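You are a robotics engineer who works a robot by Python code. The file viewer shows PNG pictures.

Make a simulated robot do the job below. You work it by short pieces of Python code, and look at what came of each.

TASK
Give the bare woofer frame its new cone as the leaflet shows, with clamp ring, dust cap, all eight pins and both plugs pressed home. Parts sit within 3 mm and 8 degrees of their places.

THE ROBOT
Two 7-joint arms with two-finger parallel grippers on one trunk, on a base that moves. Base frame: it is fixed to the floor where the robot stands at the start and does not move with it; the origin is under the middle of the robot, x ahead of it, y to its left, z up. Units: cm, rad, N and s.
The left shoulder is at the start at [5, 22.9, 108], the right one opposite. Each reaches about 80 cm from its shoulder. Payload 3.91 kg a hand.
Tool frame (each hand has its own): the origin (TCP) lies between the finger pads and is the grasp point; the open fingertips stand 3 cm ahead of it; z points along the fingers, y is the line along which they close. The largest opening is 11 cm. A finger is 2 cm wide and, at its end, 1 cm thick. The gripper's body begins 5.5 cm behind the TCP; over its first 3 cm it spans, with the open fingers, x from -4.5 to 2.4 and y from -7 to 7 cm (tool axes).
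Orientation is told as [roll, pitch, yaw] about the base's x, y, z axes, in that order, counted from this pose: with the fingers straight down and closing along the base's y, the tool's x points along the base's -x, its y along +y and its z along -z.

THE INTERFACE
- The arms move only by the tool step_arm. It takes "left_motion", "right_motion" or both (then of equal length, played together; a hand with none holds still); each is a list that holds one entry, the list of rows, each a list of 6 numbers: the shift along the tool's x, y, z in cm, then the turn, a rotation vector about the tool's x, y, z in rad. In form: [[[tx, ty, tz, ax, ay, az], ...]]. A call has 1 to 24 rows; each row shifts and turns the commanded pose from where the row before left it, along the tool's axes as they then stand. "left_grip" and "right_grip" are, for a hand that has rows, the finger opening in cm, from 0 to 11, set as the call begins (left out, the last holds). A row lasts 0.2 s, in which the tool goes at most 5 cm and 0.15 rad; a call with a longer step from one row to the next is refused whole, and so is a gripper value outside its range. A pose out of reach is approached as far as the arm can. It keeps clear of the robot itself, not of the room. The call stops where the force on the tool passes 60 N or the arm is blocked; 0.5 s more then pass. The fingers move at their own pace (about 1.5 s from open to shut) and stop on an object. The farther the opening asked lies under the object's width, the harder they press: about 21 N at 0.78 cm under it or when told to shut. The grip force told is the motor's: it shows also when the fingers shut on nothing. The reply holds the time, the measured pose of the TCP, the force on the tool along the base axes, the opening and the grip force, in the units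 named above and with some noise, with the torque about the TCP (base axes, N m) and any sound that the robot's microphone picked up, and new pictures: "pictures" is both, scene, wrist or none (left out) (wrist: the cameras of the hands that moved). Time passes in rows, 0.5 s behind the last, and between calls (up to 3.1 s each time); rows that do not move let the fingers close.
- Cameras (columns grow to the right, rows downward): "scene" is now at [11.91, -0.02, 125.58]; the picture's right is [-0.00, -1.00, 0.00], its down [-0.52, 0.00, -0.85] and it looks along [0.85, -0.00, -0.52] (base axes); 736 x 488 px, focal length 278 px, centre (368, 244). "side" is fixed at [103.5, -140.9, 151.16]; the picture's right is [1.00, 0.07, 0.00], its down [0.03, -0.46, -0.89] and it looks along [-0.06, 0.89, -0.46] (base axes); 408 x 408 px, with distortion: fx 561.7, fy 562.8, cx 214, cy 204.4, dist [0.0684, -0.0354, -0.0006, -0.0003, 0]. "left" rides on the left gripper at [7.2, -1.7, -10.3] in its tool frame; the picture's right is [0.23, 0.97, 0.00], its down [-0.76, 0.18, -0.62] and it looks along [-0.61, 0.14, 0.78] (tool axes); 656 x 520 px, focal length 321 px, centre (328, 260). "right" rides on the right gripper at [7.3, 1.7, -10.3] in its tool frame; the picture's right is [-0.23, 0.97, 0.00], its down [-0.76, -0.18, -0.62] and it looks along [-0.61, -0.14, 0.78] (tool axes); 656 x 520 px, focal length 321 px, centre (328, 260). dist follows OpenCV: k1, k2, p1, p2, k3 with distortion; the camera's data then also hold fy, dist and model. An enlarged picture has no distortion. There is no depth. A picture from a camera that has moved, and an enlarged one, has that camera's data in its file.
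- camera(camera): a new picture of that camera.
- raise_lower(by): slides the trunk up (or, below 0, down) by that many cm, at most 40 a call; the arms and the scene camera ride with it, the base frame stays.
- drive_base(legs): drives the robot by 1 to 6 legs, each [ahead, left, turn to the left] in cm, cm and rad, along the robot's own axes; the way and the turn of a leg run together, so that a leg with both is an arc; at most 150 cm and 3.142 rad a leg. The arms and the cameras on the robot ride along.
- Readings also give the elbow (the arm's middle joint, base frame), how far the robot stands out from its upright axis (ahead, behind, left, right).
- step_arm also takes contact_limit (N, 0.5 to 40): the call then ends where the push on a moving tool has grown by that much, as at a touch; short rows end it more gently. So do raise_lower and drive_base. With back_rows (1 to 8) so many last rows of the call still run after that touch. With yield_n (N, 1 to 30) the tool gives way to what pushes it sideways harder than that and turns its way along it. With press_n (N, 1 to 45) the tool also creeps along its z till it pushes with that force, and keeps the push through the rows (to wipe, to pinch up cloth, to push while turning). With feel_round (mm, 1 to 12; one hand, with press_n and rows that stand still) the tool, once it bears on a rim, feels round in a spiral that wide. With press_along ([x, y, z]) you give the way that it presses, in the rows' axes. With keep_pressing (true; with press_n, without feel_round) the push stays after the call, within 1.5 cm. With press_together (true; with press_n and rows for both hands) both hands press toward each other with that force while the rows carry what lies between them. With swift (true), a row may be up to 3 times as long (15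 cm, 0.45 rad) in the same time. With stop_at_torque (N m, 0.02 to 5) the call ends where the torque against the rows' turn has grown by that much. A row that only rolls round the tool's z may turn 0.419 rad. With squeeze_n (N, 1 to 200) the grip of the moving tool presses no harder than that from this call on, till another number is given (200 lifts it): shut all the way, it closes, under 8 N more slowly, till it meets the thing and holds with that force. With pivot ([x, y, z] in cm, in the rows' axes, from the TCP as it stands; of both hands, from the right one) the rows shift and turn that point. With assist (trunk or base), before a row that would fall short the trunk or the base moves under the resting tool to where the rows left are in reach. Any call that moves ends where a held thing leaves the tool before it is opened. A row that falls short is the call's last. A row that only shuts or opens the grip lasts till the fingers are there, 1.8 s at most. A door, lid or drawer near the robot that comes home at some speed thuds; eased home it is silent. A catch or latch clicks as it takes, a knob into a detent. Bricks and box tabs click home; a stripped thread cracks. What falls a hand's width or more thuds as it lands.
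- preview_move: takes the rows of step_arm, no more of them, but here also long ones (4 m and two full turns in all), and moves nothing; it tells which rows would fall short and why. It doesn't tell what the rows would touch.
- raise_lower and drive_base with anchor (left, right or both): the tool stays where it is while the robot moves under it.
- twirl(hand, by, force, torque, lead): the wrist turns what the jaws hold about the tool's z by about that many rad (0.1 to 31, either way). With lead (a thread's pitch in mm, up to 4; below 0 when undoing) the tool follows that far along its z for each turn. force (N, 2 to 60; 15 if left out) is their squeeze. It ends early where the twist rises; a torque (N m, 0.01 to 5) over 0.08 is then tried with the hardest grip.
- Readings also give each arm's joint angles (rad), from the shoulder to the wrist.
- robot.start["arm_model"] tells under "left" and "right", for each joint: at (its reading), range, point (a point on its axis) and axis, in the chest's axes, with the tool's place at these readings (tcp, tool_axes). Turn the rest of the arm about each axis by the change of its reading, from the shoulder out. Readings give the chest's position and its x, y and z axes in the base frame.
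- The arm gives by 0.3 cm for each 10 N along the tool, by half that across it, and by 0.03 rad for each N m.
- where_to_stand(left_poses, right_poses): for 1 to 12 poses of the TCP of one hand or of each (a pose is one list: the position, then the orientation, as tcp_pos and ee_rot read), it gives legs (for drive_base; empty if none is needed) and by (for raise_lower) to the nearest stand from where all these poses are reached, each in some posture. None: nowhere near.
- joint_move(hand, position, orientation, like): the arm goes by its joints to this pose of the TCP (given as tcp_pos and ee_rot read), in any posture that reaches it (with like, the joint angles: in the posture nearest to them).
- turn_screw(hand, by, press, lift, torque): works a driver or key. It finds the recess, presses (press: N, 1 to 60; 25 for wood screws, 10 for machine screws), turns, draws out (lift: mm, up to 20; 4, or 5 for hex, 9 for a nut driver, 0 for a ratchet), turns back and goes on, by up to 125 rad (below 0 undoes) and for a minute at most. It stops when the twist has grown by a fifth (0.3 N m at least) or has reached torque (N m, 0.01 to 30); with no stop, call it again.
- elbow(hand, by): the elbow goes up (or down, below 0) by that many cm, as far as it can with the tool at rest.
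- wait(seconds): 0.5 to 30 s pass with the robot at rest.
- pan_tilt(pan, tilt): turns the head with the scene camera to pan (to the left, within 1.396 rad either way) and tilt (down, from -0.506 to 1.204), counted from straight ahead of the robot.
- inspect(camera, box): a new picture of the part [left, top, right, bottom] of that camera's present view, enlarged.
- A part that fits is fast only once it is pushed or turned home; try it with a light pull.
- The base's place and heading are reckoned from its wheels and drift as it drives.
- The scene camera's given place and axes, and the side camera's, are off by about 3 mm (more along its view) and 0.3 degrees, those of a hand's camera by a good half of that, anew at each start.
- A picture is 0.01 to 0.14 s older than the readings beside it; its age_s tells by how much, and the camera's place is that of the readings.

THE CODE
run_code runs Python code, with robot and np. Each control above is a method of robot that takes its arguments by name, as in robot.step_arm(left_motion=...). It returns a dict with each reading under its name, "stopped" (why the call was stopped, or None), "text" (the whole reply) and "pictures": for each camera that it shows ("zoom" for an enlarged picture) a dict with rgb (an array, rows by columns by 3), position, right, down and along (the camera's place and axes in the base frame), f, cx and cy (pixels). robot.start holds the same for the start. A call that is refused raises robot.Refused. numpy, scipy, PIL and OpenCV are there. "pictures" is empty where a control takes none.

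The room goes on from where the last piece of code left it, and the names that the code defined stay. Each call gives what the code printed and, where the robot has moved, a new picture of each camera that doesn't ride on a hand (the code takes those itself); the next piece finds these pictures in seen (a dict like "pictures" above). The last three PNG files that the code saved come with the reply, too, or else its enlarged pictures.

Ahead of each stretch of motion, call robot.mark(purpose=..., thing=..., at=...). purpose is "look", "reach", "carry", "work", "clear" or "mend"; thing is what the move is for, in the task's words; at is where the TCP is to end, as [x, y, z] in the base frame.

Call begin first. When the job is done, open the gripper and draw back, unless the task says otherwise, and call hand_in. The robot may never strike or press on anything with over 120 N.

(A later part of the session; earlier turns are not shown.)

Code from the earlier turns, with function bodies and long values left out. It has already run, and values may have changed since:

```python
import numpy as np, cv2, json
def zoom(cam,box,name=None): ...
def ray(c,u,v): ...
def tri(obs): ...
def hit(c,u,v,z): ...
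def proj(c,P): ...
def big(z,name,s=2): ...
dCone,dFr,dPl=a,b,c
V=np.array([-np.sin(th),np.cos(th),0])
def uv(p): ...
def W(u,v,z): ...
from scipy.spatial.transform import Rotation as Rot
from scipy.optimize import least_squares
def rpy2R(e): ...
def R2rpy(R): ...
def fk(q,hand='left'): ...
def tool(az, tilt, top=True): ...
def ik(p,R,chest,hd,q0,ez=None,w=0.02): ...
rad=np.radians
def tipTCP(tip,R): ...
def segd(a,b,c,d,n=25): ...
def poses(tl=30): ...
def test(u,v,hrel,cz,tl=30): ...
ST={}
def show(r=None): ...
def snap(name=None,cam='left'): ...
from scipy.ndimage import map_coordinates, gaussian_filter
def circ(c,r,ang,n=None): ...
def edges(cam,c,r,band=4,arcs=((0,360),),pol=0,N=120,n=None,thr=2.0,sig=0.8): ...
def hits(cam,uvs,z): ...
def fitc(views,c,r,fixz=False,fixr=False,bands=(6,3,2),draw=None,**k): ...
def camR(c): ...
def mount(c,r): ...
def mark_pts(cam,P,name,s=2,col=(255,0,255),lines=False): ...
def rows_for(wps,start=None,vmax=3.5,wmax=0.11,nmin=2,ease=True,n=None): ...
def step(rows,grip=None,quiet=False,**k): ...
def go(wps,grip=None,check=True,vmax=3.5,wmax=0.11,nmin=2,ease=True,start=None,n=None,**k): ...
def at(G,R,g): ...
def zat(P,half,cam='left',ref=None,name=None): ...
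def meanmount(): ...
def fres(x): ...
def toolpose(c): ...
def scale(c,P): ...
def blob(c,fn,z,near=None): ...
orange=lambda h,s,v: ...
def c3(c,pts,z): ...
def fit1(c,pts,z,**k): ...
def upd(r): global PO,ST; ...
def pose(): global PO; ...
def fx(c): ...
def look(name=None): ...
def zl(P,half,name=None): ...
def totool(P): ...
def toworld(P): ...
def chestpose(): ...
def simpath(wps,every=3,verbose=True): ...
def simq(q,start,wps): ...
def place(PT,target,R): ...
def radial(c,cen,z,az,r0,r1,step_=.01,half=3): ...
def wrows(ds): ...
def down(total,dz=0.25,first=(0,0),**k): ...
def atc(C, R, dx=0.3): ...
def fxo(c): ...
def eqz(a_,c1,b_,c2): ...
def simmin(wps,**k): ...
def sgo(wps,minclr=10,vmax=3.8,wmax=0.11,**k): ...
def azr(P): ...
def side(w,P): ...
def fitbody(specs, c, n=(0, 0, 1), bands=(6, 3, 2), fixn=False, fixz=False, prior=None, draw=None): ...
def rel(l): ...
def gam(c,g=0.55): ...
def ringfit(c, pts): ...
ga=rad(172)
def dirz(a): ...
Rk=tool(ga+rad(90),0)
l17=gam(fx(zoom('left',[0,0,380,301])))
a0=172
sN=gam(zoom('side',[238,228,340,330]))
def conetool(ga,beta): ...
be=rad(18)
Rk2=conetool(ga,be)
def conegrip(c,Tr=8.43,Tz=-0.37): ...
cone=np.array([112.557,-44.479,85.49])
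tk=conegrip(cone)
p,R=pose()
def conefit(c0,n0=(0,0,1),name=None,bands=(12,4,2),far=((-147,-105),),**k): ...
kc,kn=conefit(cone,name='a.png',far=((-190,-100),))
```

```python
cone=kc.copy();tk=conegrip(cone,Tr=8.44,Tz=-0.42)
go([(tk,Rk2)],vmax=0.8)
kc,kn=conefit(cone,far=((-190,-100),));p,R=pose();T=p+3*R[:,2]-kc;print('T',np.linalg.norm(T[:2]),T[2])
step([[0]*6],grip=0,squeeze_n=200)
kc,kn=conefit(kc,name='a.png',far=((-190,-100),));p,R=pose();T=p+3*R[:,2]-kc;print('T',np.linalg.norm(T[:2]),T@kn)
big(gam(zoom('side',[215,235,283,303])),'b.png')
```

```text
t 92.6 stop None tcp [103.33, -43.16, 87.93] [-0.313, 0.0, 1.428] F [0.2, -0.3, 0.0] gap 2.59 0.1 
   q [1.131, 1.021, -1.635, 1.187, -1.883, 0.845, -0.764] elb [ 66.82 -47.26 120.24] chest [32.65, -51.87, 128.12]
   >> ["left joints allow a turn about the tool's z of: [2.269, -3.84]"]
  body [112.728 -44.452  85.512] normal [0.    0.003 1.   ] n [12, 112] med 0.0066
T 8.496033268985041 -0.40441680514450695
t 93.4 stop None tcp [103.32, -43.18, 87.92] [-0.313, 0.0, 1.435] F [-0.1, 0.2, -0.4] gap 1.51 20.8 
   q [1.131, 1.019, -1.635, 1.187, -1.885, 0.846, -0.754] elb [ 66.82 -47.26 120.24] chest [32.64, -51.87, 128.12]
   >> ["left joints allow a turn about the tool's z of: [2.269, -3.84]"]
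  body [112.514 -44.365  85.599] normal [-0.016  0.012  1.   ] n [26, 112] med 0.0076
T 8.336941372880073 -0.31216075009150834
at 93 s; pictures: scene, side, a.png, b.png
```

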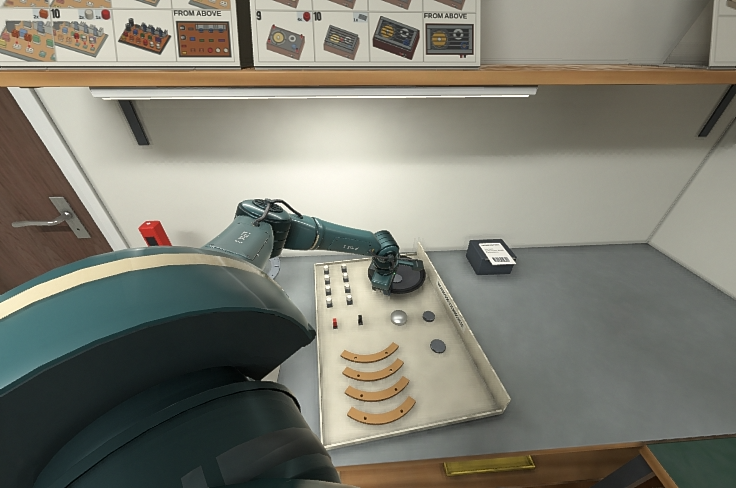

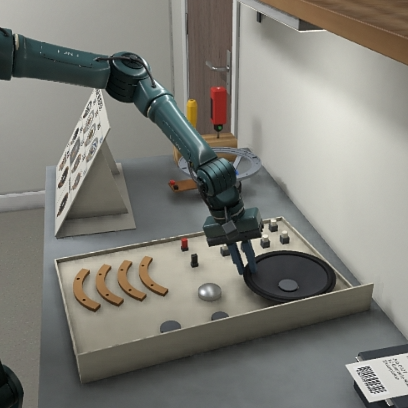

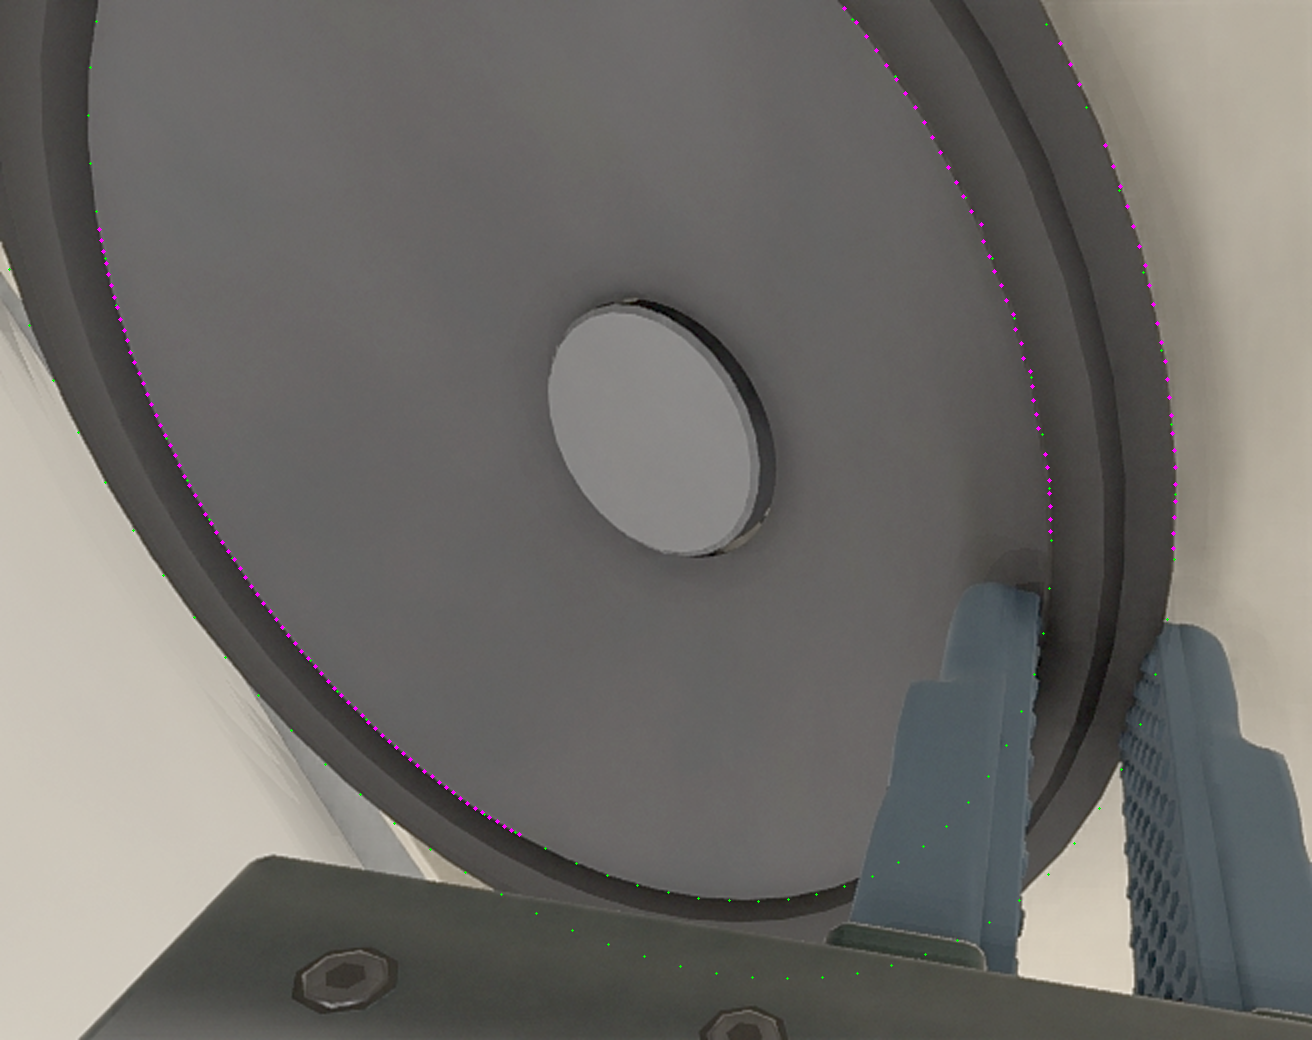

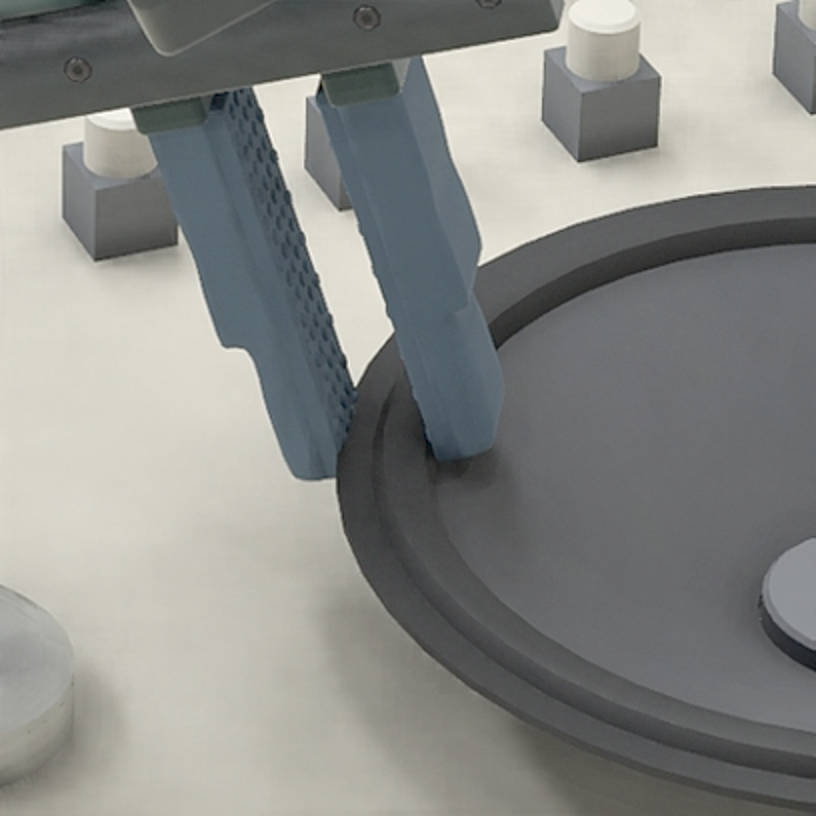

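```python
kT=totool(kc);kN=pose()[1].T@kn;print(kT,kN)
robot.mark(purpose='carry',thing='cone',at=[89.7,-5.8,94.5])
step(wrows([[0,0,.2],[0,0,.4],[0,0,.5],[0,0,.4]]))
def conenow(name=None,bands=(25,10,4,2)):
    global kT,kN
    kc,kn=conefit(toworld(kT),pose()[1]@kN,name=name,far=((-190,-100),),bands=bands);kT=totool(kc);kN=pose()[1].T@kn;print('  in tool',kT.round(3),kN.round(4));return kc,kn
kc,kn=conenow('a.png')
big(gam(zoom('side',[235,225,345,335])),'b.png')
```

```text
[-0.002601   -8.07476107  5.12392284] [-0.00804765 -0.29034844 -0.95688715]
t 94.5 stop None tcp [103.51, -43.14, 89.52] [-0.316, 0.0, 1.434] F [2.8, -0.8, -2.7] gap 1.44 20.9 
   q [1.196, 1.045, -1.684, 1.227, -1.864, 0.862, -0.747] elb [ 67.02 -46.16 121.32] chest [32.7, -51.9, 127.85]
   >> ["left joints allow a turn about the tool's z of: [2.269, -3.84]"]
  body [112.749 -44.523  86.993] normal [ 0.006 -0.049  0.999] n [29, 57] med 0.0069
  in tool [ 0.094 -8.072  5.286] [ 0.0487 -0.322  -0.9455]
at 95 s; pictures: scene, side, a.png, b.png
```

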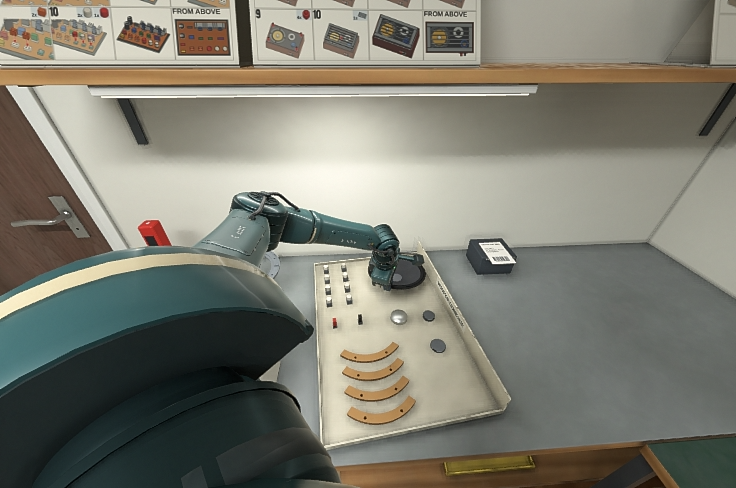

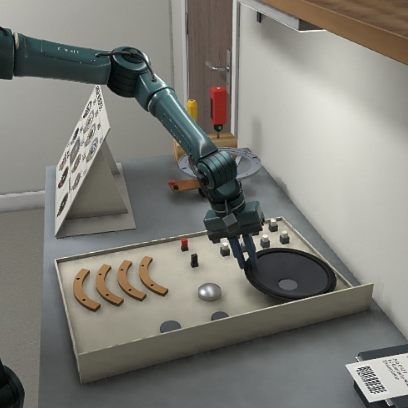

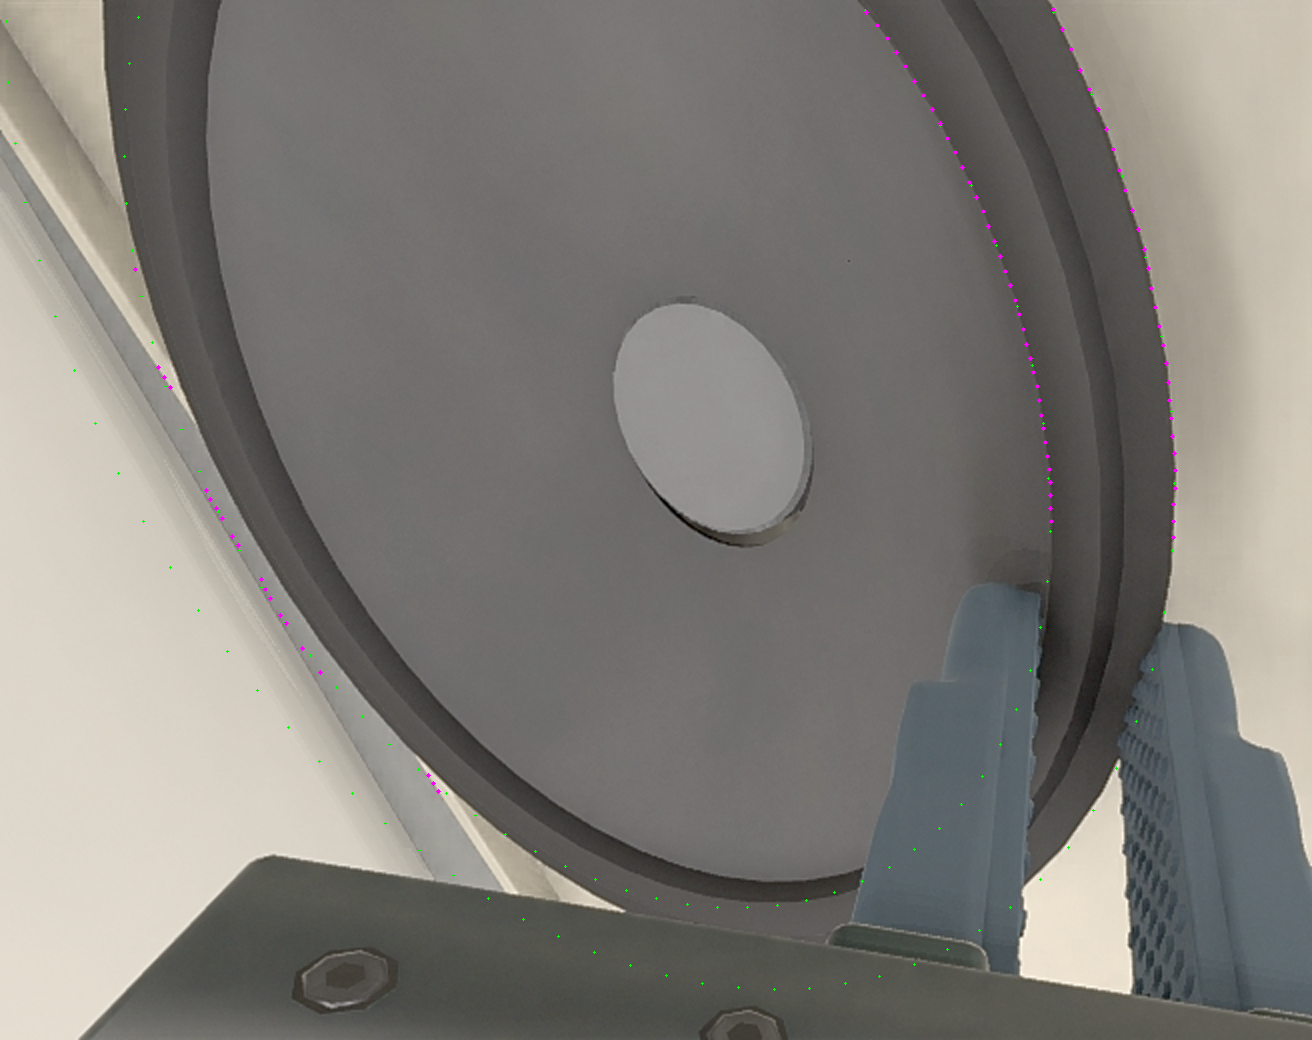

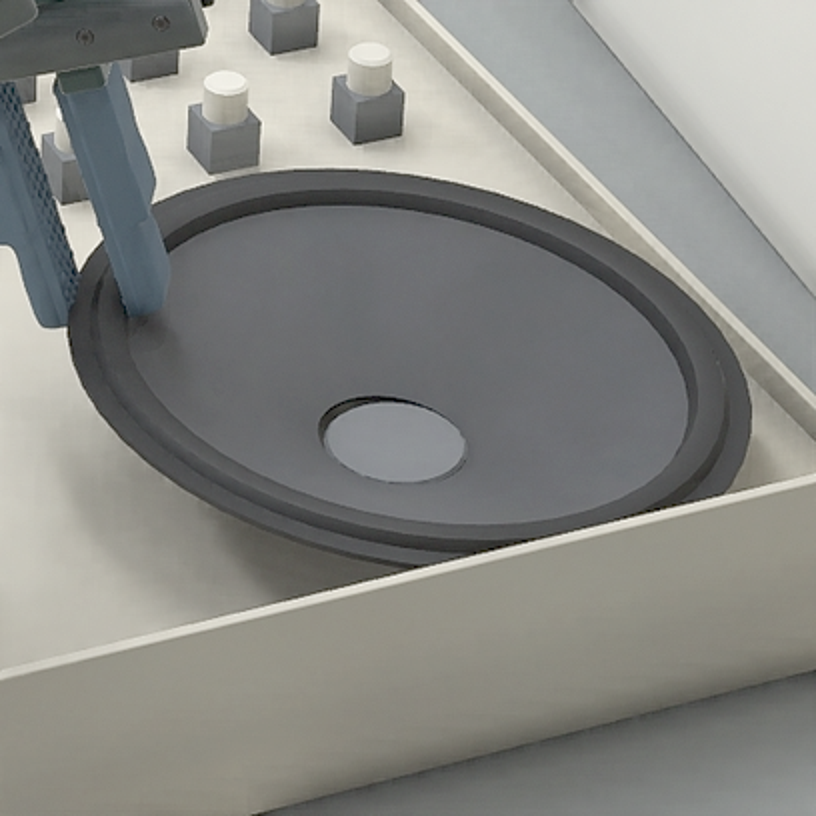

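```python
def conefit2(c0,n0,name=None,search=True):
    l=gam(fx(zoom('left',[0,0,400,317])));p,R=pose();G=p+2.6*R[:,2];a0=np.degrees(np.arctan2(*(G-c0)[1::-1]))
    sp=[(l,9.43,0,dict(arcs=((a0+14,a0+70),),pol=0,N=300)),(l,7.72,-0.19,dict(arcs=((a0+14,a0+70),(a0-190,a0-60)),pol=-1,N=300))]
    c0=np.array(c0);n0=np.array(n0)
    if search:
        img=gaussian_filter(l['rgb'].mean(2),1.5);best=(-1e9,)
        for ax in np.radians(np.arange(-14,14.1,.4)):
          for ay in np.radians(np.arange(-4,4.1,1)):
            Q=Rot.from_rotvec(R[:,0]*ax+R[:,1]*ay);c=G+Q.apply(c0-G);n=Q.apply(n0);an=np.radians(a0+np.arange(-185,-60,4))
            qi=proj(l,circ(c-.19*n,7.62,an,n));qo=proj(l,circ(c-.1*n,7.76,an,n))
            vi=map_coordinates(img,[qi[:,1],qi[:,0]],order=1,mode='nearest');vo=map_coordinates(img,[qo[:,1],qo[:,0]],order=1,mode='nearest')
            sc=np.sum(np.clip(vi-vo,-25,25)*(np.abs(vi-115)<25))
            if sc>best[0]:best=(sc,c,n)
        _,c0,n0=best
    return fitbody(sp,c0,n0,bands=(10,4,2),draw=name)
def conenow(name=None,search=True):
    global kT,kN
    kc,kn=conefit2(toworld(kT),pose()[1]@kN,name=name,search=search);kT=totool(kc);kN=pose()[1].T@kn
    T=toworld([0,0,3])-kc;print('  in tool',kT.round(3),kN.round(4),'lean',np.degrees(np.arctan2(-kN[1],-kN[2])).round(1),'tip depth',(T@kn).round(2),'neck',(kc-2.95*kn).round(2));return kc,kn
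kT=np.array([-0.0026,-8.075,5.124]);kN=np.array([-0.008,-0.290,-0.957])
kc,kn=conenow('a.png')
l=gam(fx(zoom('left',[140,60,300,200])));big(l,'b.png');print(ST['left_wrist_torque'])
```

```text
body [112.784 -44.473  86.157] normal [ 0.086 -0.007  0.996] n [8, 145] med 0.0059
  in tool [ 0.039 -7.839  6.089] [-0.0034 -0.3911 -0.9203] lean 23.0 tip depth -0.22 neck [112.53 -44.45  83.22]
[-0.04, -0.02, -0.05]
at 95 s; pictures: a.png, b.png
```

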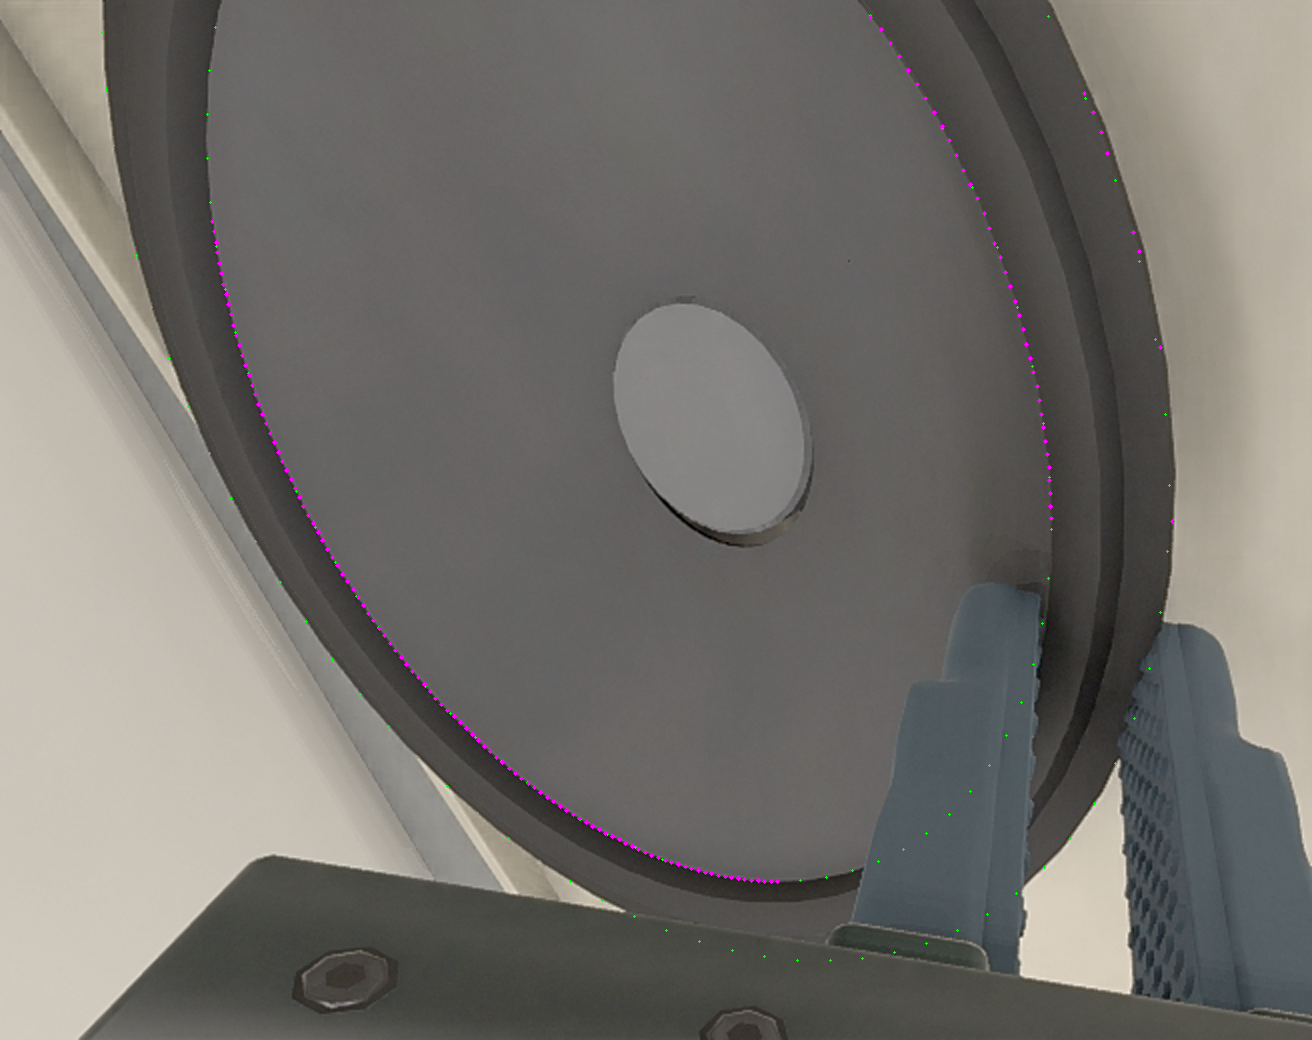

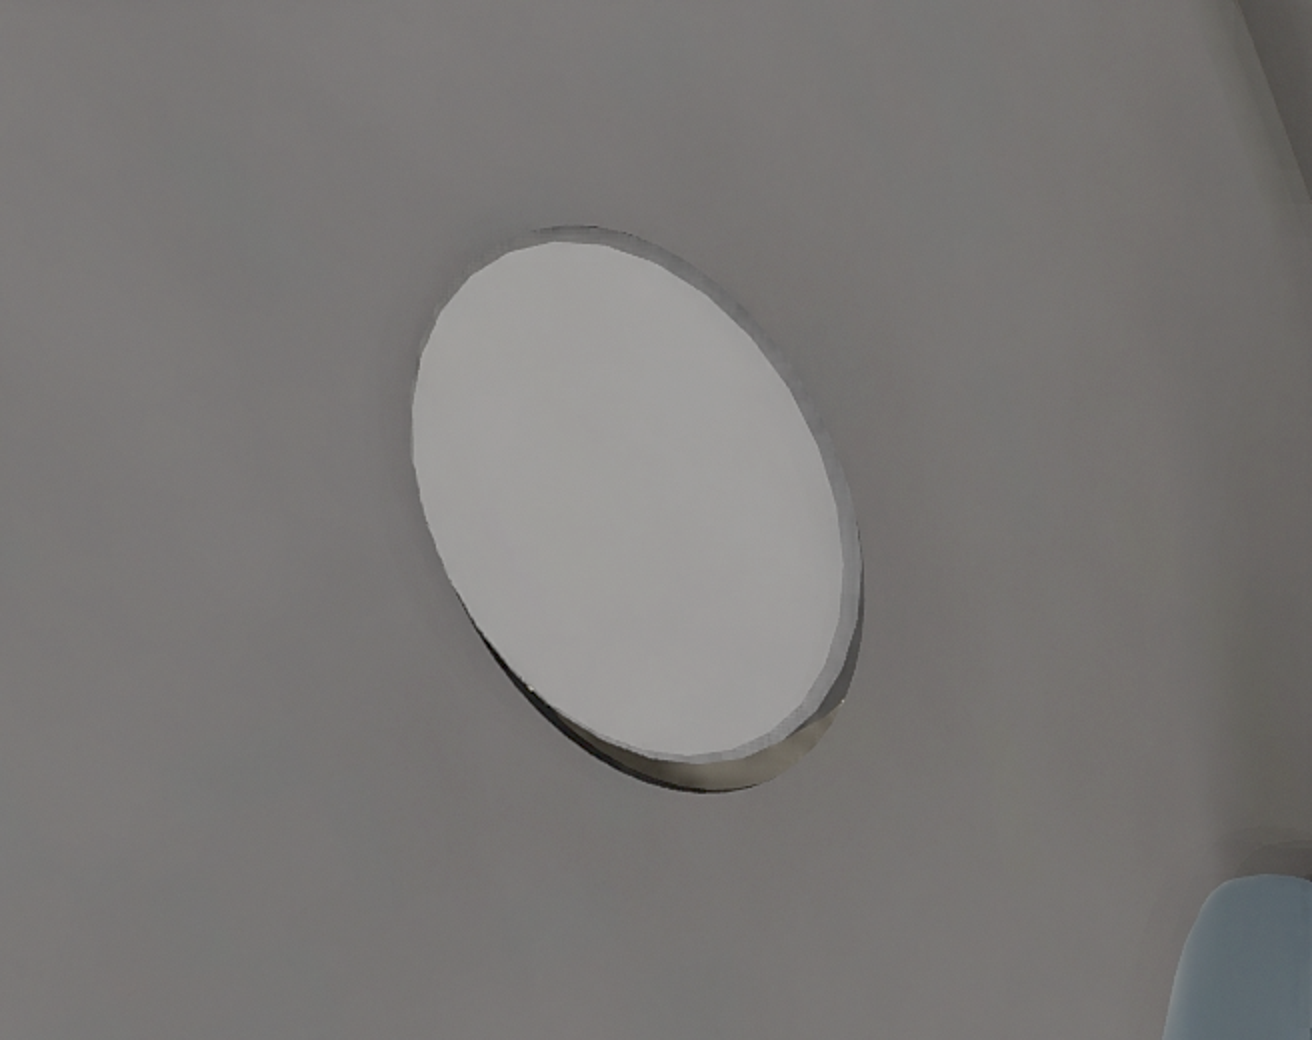

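```python
robot.mark(purpose='mend',thing='cone',at=list(pose()[0]+[.25,-.04,0]))
step(wrows([[0.13,-0.02,0],[0.12,-0.02,0],[0,0,0],[0,0,0]]))
kc,kn=conenow('a.png');print(ST['left_wrist_torque'])
big(gam(zoom('side',[235,225,345,335])),'b.png')
```

```text
t 95.4 stop None tcp [103.7, -43.04, 89.53] [-0.312, 0.0, 1.436] F [0.0, -0.2, -0.4] gap 1.43 21.0 
   q [1.194, 1.04, -1.682, 1.215, -1.857, 0.866, -0.754] elb [ 66.92 -46.87 121.09] chest [32.59, -51.95, 127.82]
   >> ["left joints allow a turn about the tool's z of: [2.269, -3.84]"]
  body [112.965 -44.332  86.087] normal [ 0.092 -0.008  0.996] n [10, 145] med 0.0059
  in tool [ 0.044 -7.836  6.096] [-0.0036 -0.3931 -0.9195] lean 23.1 tip depth -0.23 neck [112.69 -44.31  83.15]
[-0.01, 0.04, -0.06]
at 95 s; pictures: scene, side, a.png, b.png
```

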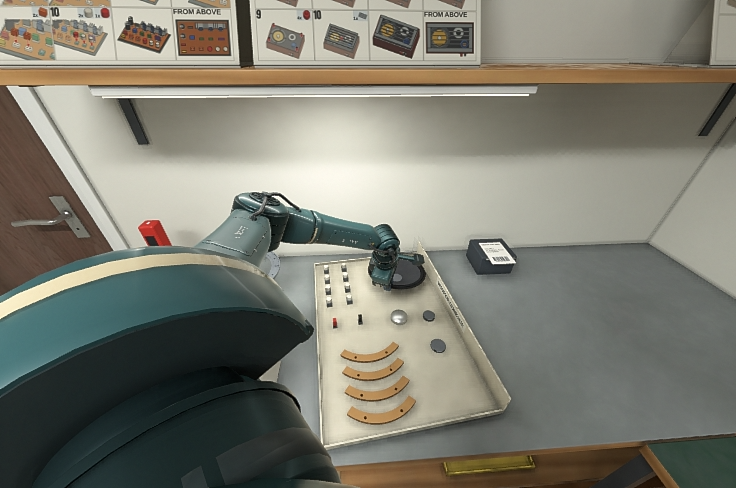

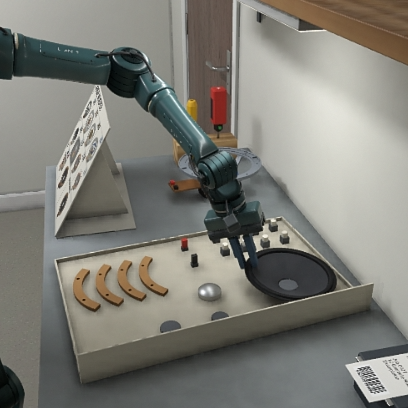

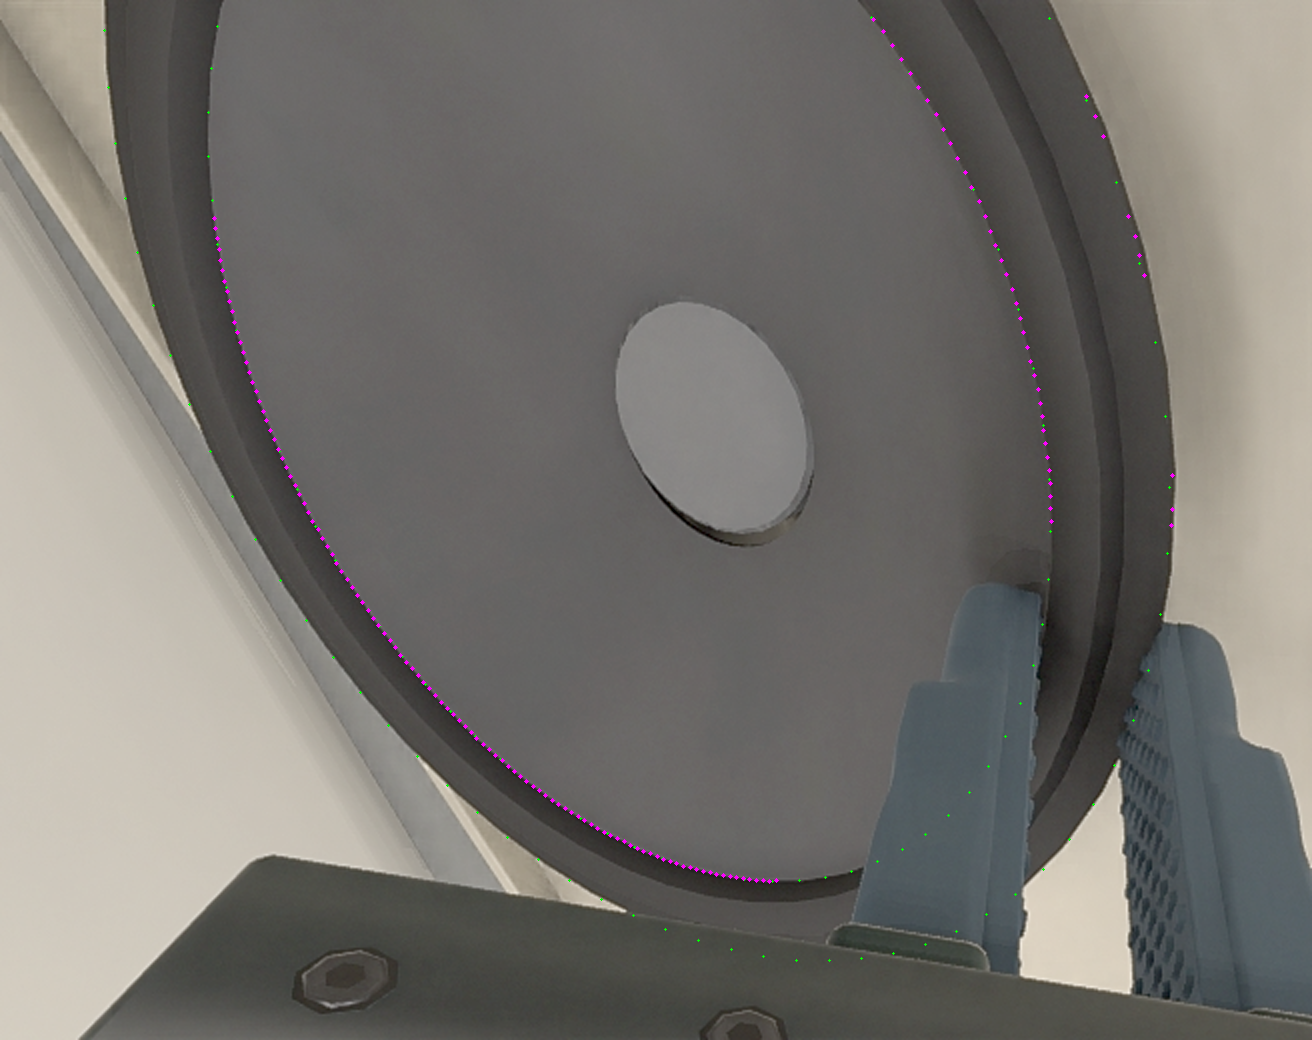

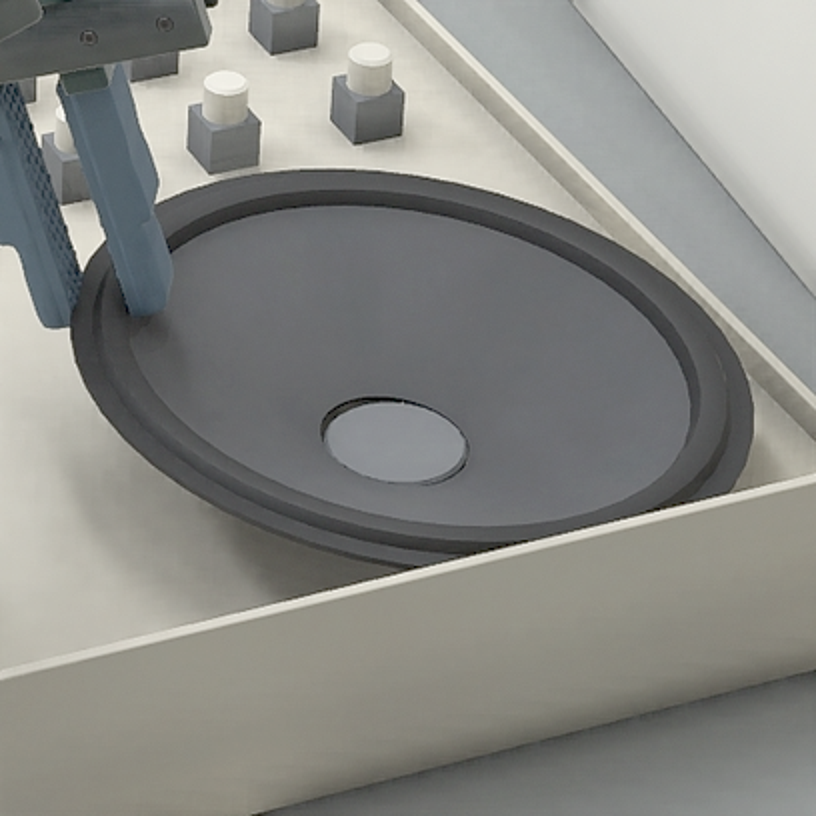

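```python
robot.mark(purpose='carry',thing='cone',at=[89.7,-5.8,94.5])
step(wrows([[0.1,-0.03,0.05],[0.05,0,.25],[0,0,.4],[0,0,.5],[0,0,.4]]),contact_limit=2.5)
kc,kn=conenow('a.png',search=True)
upd(robot.wait(seconds=2));show();print(ST['left_wrist_torque'])
kc,kn=conenow('a.png',search=False)
big(gam(zoom('side',[235,225,345,335])),'b.png')
```

```text
t 96.8 stop None tcp [103.68, -43.1, 91.14] [-0.312, 0.0, 1.436] F [-0.2, 0.6, -0.7] gap 1.43 21.3 
   q [1.223, 1.061, -1.672, 1.248, -1.859, 0.904, -0.754] elb [ 66.81 -46.5  121.86] chest [32.59, -51.94, 127.82]
   >> ["left joints allow a turn about the tool's z of: [2.269, -3.84]"]
  body [112.939 -44.402  87.712] normal [ 0.092 -0.008  0.996] n [11, 146] med 0.0064
  in tool [ 0.043 -7.834  6.102] [-0.0035 -0.3938 -0.9192] lean 23.2 tip depth -0.23 neck [112.67 -44.38  84.77]
t 98.8 stop None tcp [103.68, -43.09, 91.12] [-0.312, 0.0, 1.436] F [-0.9, 0.1, -0.6] gap 1.43 21.1 
   q [1.223, 1.061, -1.672, 1.248, -1.857, 0.904, -0.756] elb [ 66.81 -46.5  121.86] chest [32.6, -51.94, 127.82]
[0.02, 0.04, 0.02]
  body [112.943 -44.391  87.68 ] normal [ 0.093 -0.009  0.996] n [11, 146] med 0.006
  in tool [ 0.043 -7.834  6.108] [-0.0036 -0.3945 -0.9189] lean 23.2 tip depth -0.23 neck [112.67 -44.37  84.74]
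at 99 s; pictures: scene, side, a.png, b.png
```

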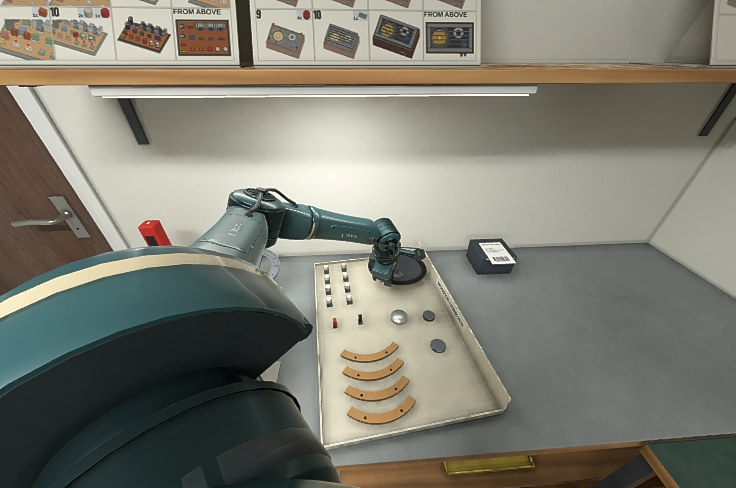

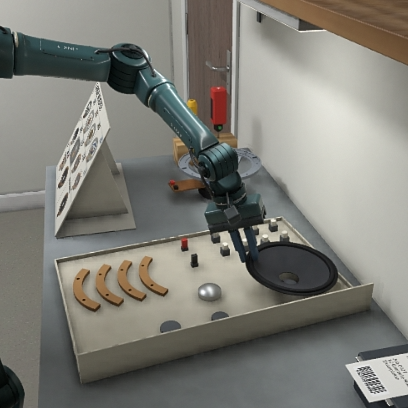

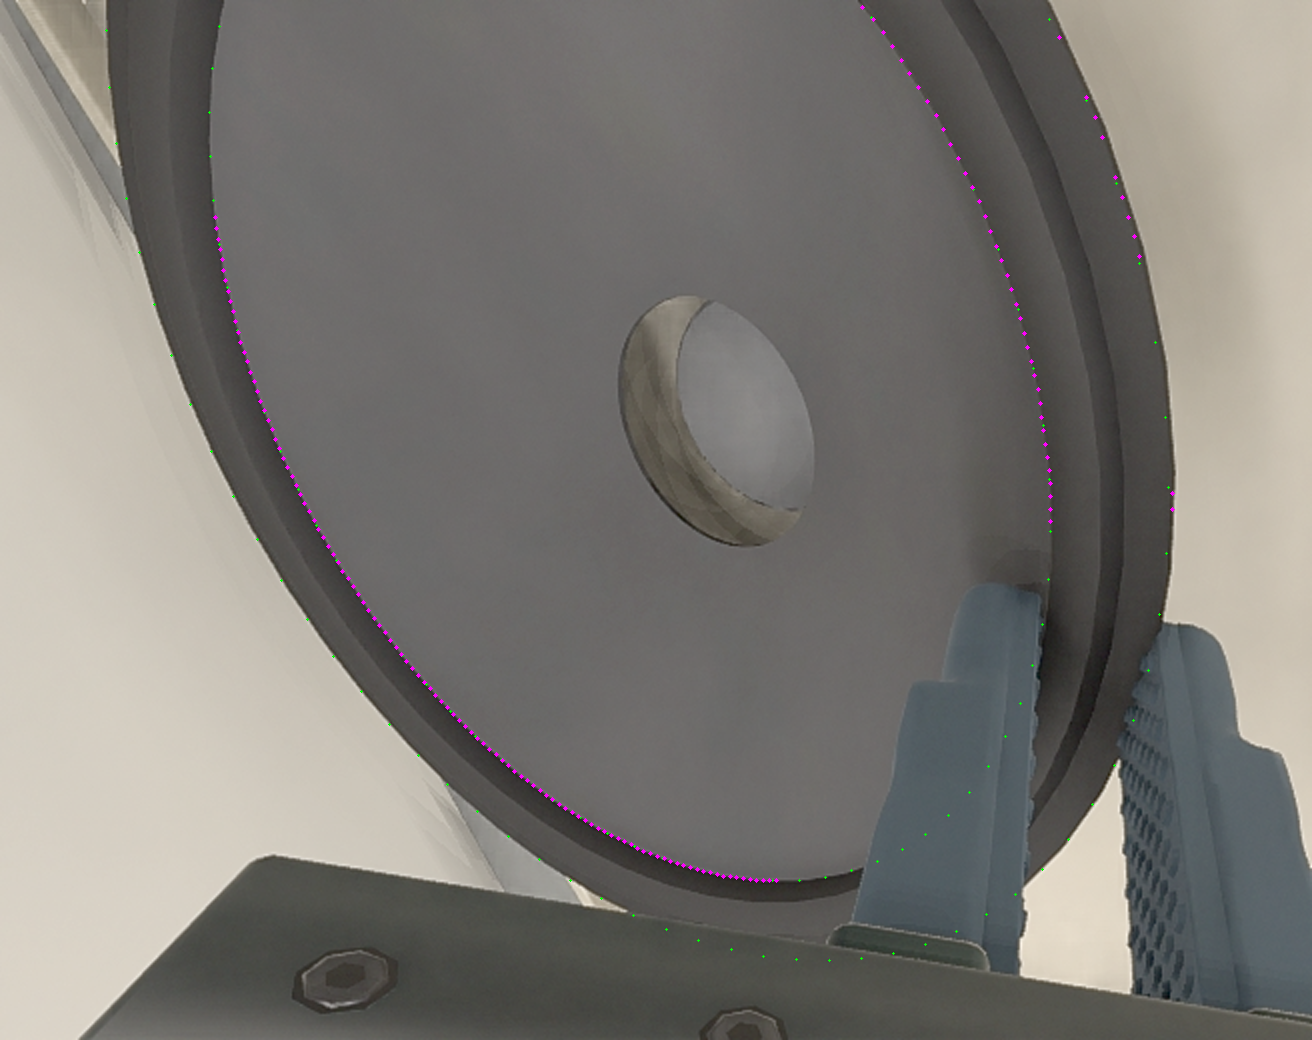

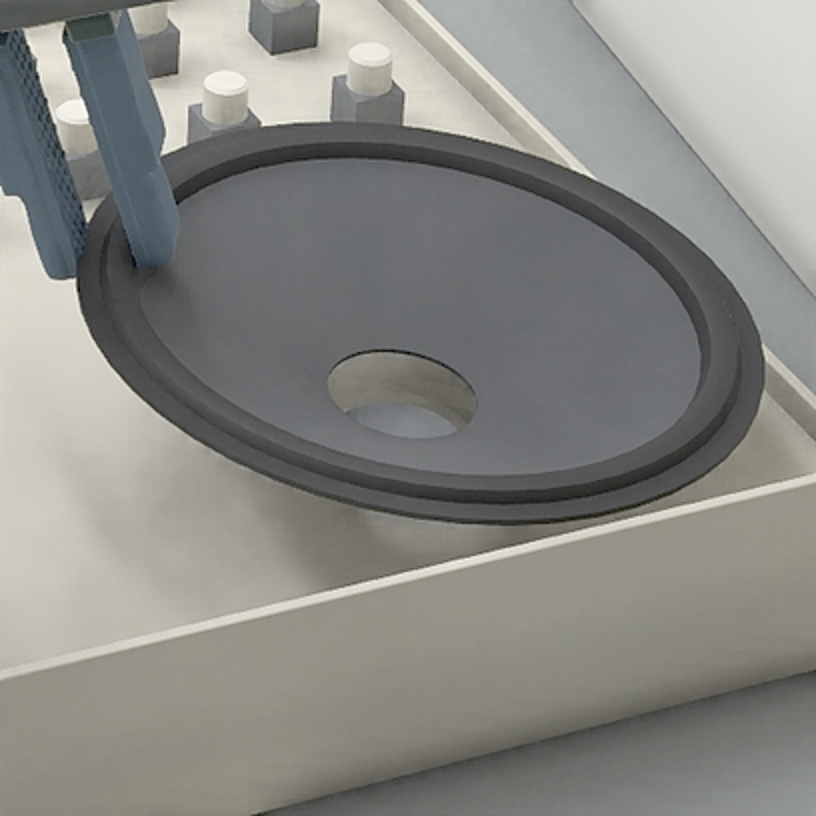

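```python
lh=gam(fx(zoom('left',[160,70,280,185])))
for h in (2.8,2.95,3.1):
    c_=kc-h*kn
    e=edges(lh,c_,2.15,band=14,n=kn,arcs=((0,360),),pol=0,thr=1.5)
    d=np.array(lh['along'])+((e[:,0]-lh['cx'])/lh['f'])[:,None]*lh['right']+((e[:,1]-lh['cy'])/lh['f'])[:,None]*lh['down'];o=lh['position']
    P=o+d*(((c_-o)@kn)/(d@kn))[:,None];b1=np.cross(kn,[0,1,0]);b1/=np.linalg.norm(b1);b2=np.cross(kn,b1);Q=np.stack([(P-c_)@b1,(P-c_)@b2],1)
    s_=least_squares(lambda x:np.linalg.norm(Q-x[:2],axis=1)-x[2],[0,0,2.15],loss='cauchy',f_scale=.01);print(h,s_.x.round(3),len(e),np.median(abs(s_.fun)).round(3))
gf=rad(-135);Rkf=conetool(gf,rad(21.3));print(Rkf@kN)
```

```text
2.8 [0.096 0.042 2.071] 119 0.002
2.95 [-0.027 -0.01   2.091] 118 0.002
3.1 [-0.151 -0.063  2.111] 118 0.002
[0.02136522 0.02639026 0.99942337]
at 99 s; pictures: 318_zoom.png
```

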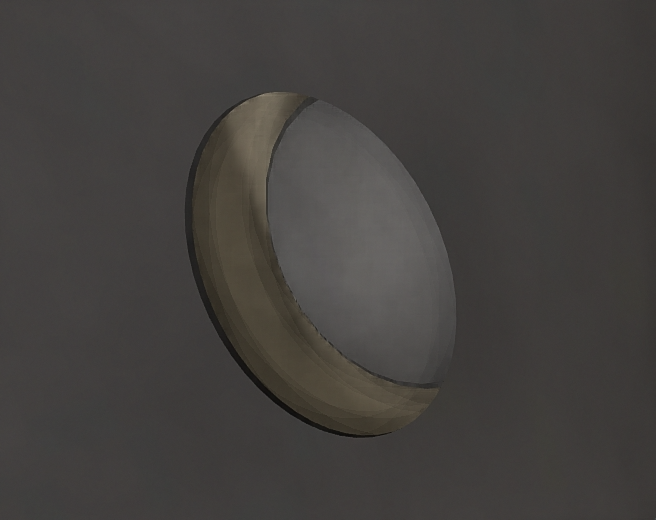

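```python
nkT=kT-3.05*kN;coilF=np.array([96.18,0.2,89.35])
p,R=pose();t1=place(nkT,coilF+[0,0,1.0],Rkf);print(t1)
robot.mark(purpose='carry',thing='cone',at=list(t1-[0,0,1.9]))
Rm=conetool(rad(195),rad(21.3))
wps=[(p+[-1,0.5,5],conetool(ga,rad(20))),(place(kT,W(91.5,-58,97.5),Rm),Rm),(t1+[0,0,4.3]-V*5,Rkf),(t1+[0,0,2],Rkf),(t1,Rkf)]
sgo(wps,vmax=2.9,wmax=0.08)
kc,kn=conenow('a.png',search=False);nkT=kT-3.05*kN
lh=gam(fx(zoom('left',[160,70,280,185])),.7);big(lh,'b.png');big(zoom('side',[165,120,275,230]),'c.png')
```

```text
[89.48482445 -6.41841745 96.24302214]
  sim err 0.00 clr 13.1 dmax 51.3 rows 20 q [ 1.29  1.93 -1.87  1.62 -1.92  0.86 -0.27]
t 103.1 stop None tcp [89.72, -6.4, 96.48] [-0.378, -0.003, 2.351] F [0.0, 0.8, -0.4] gap 1.43 20.9 
   q [1.264, 1.93, -1.857, 1.625, -1.922, 0.85, -0.257] elb [ 55.11 -24.53 130.09] chest [32.63, -51.95, 127.95]
   >> ["left joints allow a turn about the tool's z of: [2.793, -3.316]"]
  body [96.527  0.278 93.585] normal [0.02  0.021 1.   ] n [28, 146] med 0.0075
  in tool [ 0.041 -7.829  6.126] [-0.0037 -0.3962 -0.9182] lean 23.3 tip depth -0.23 neck [96.47  0.22 90.64]
at 103 s; pictures: scene, side, a.png, b.png, c.png
```

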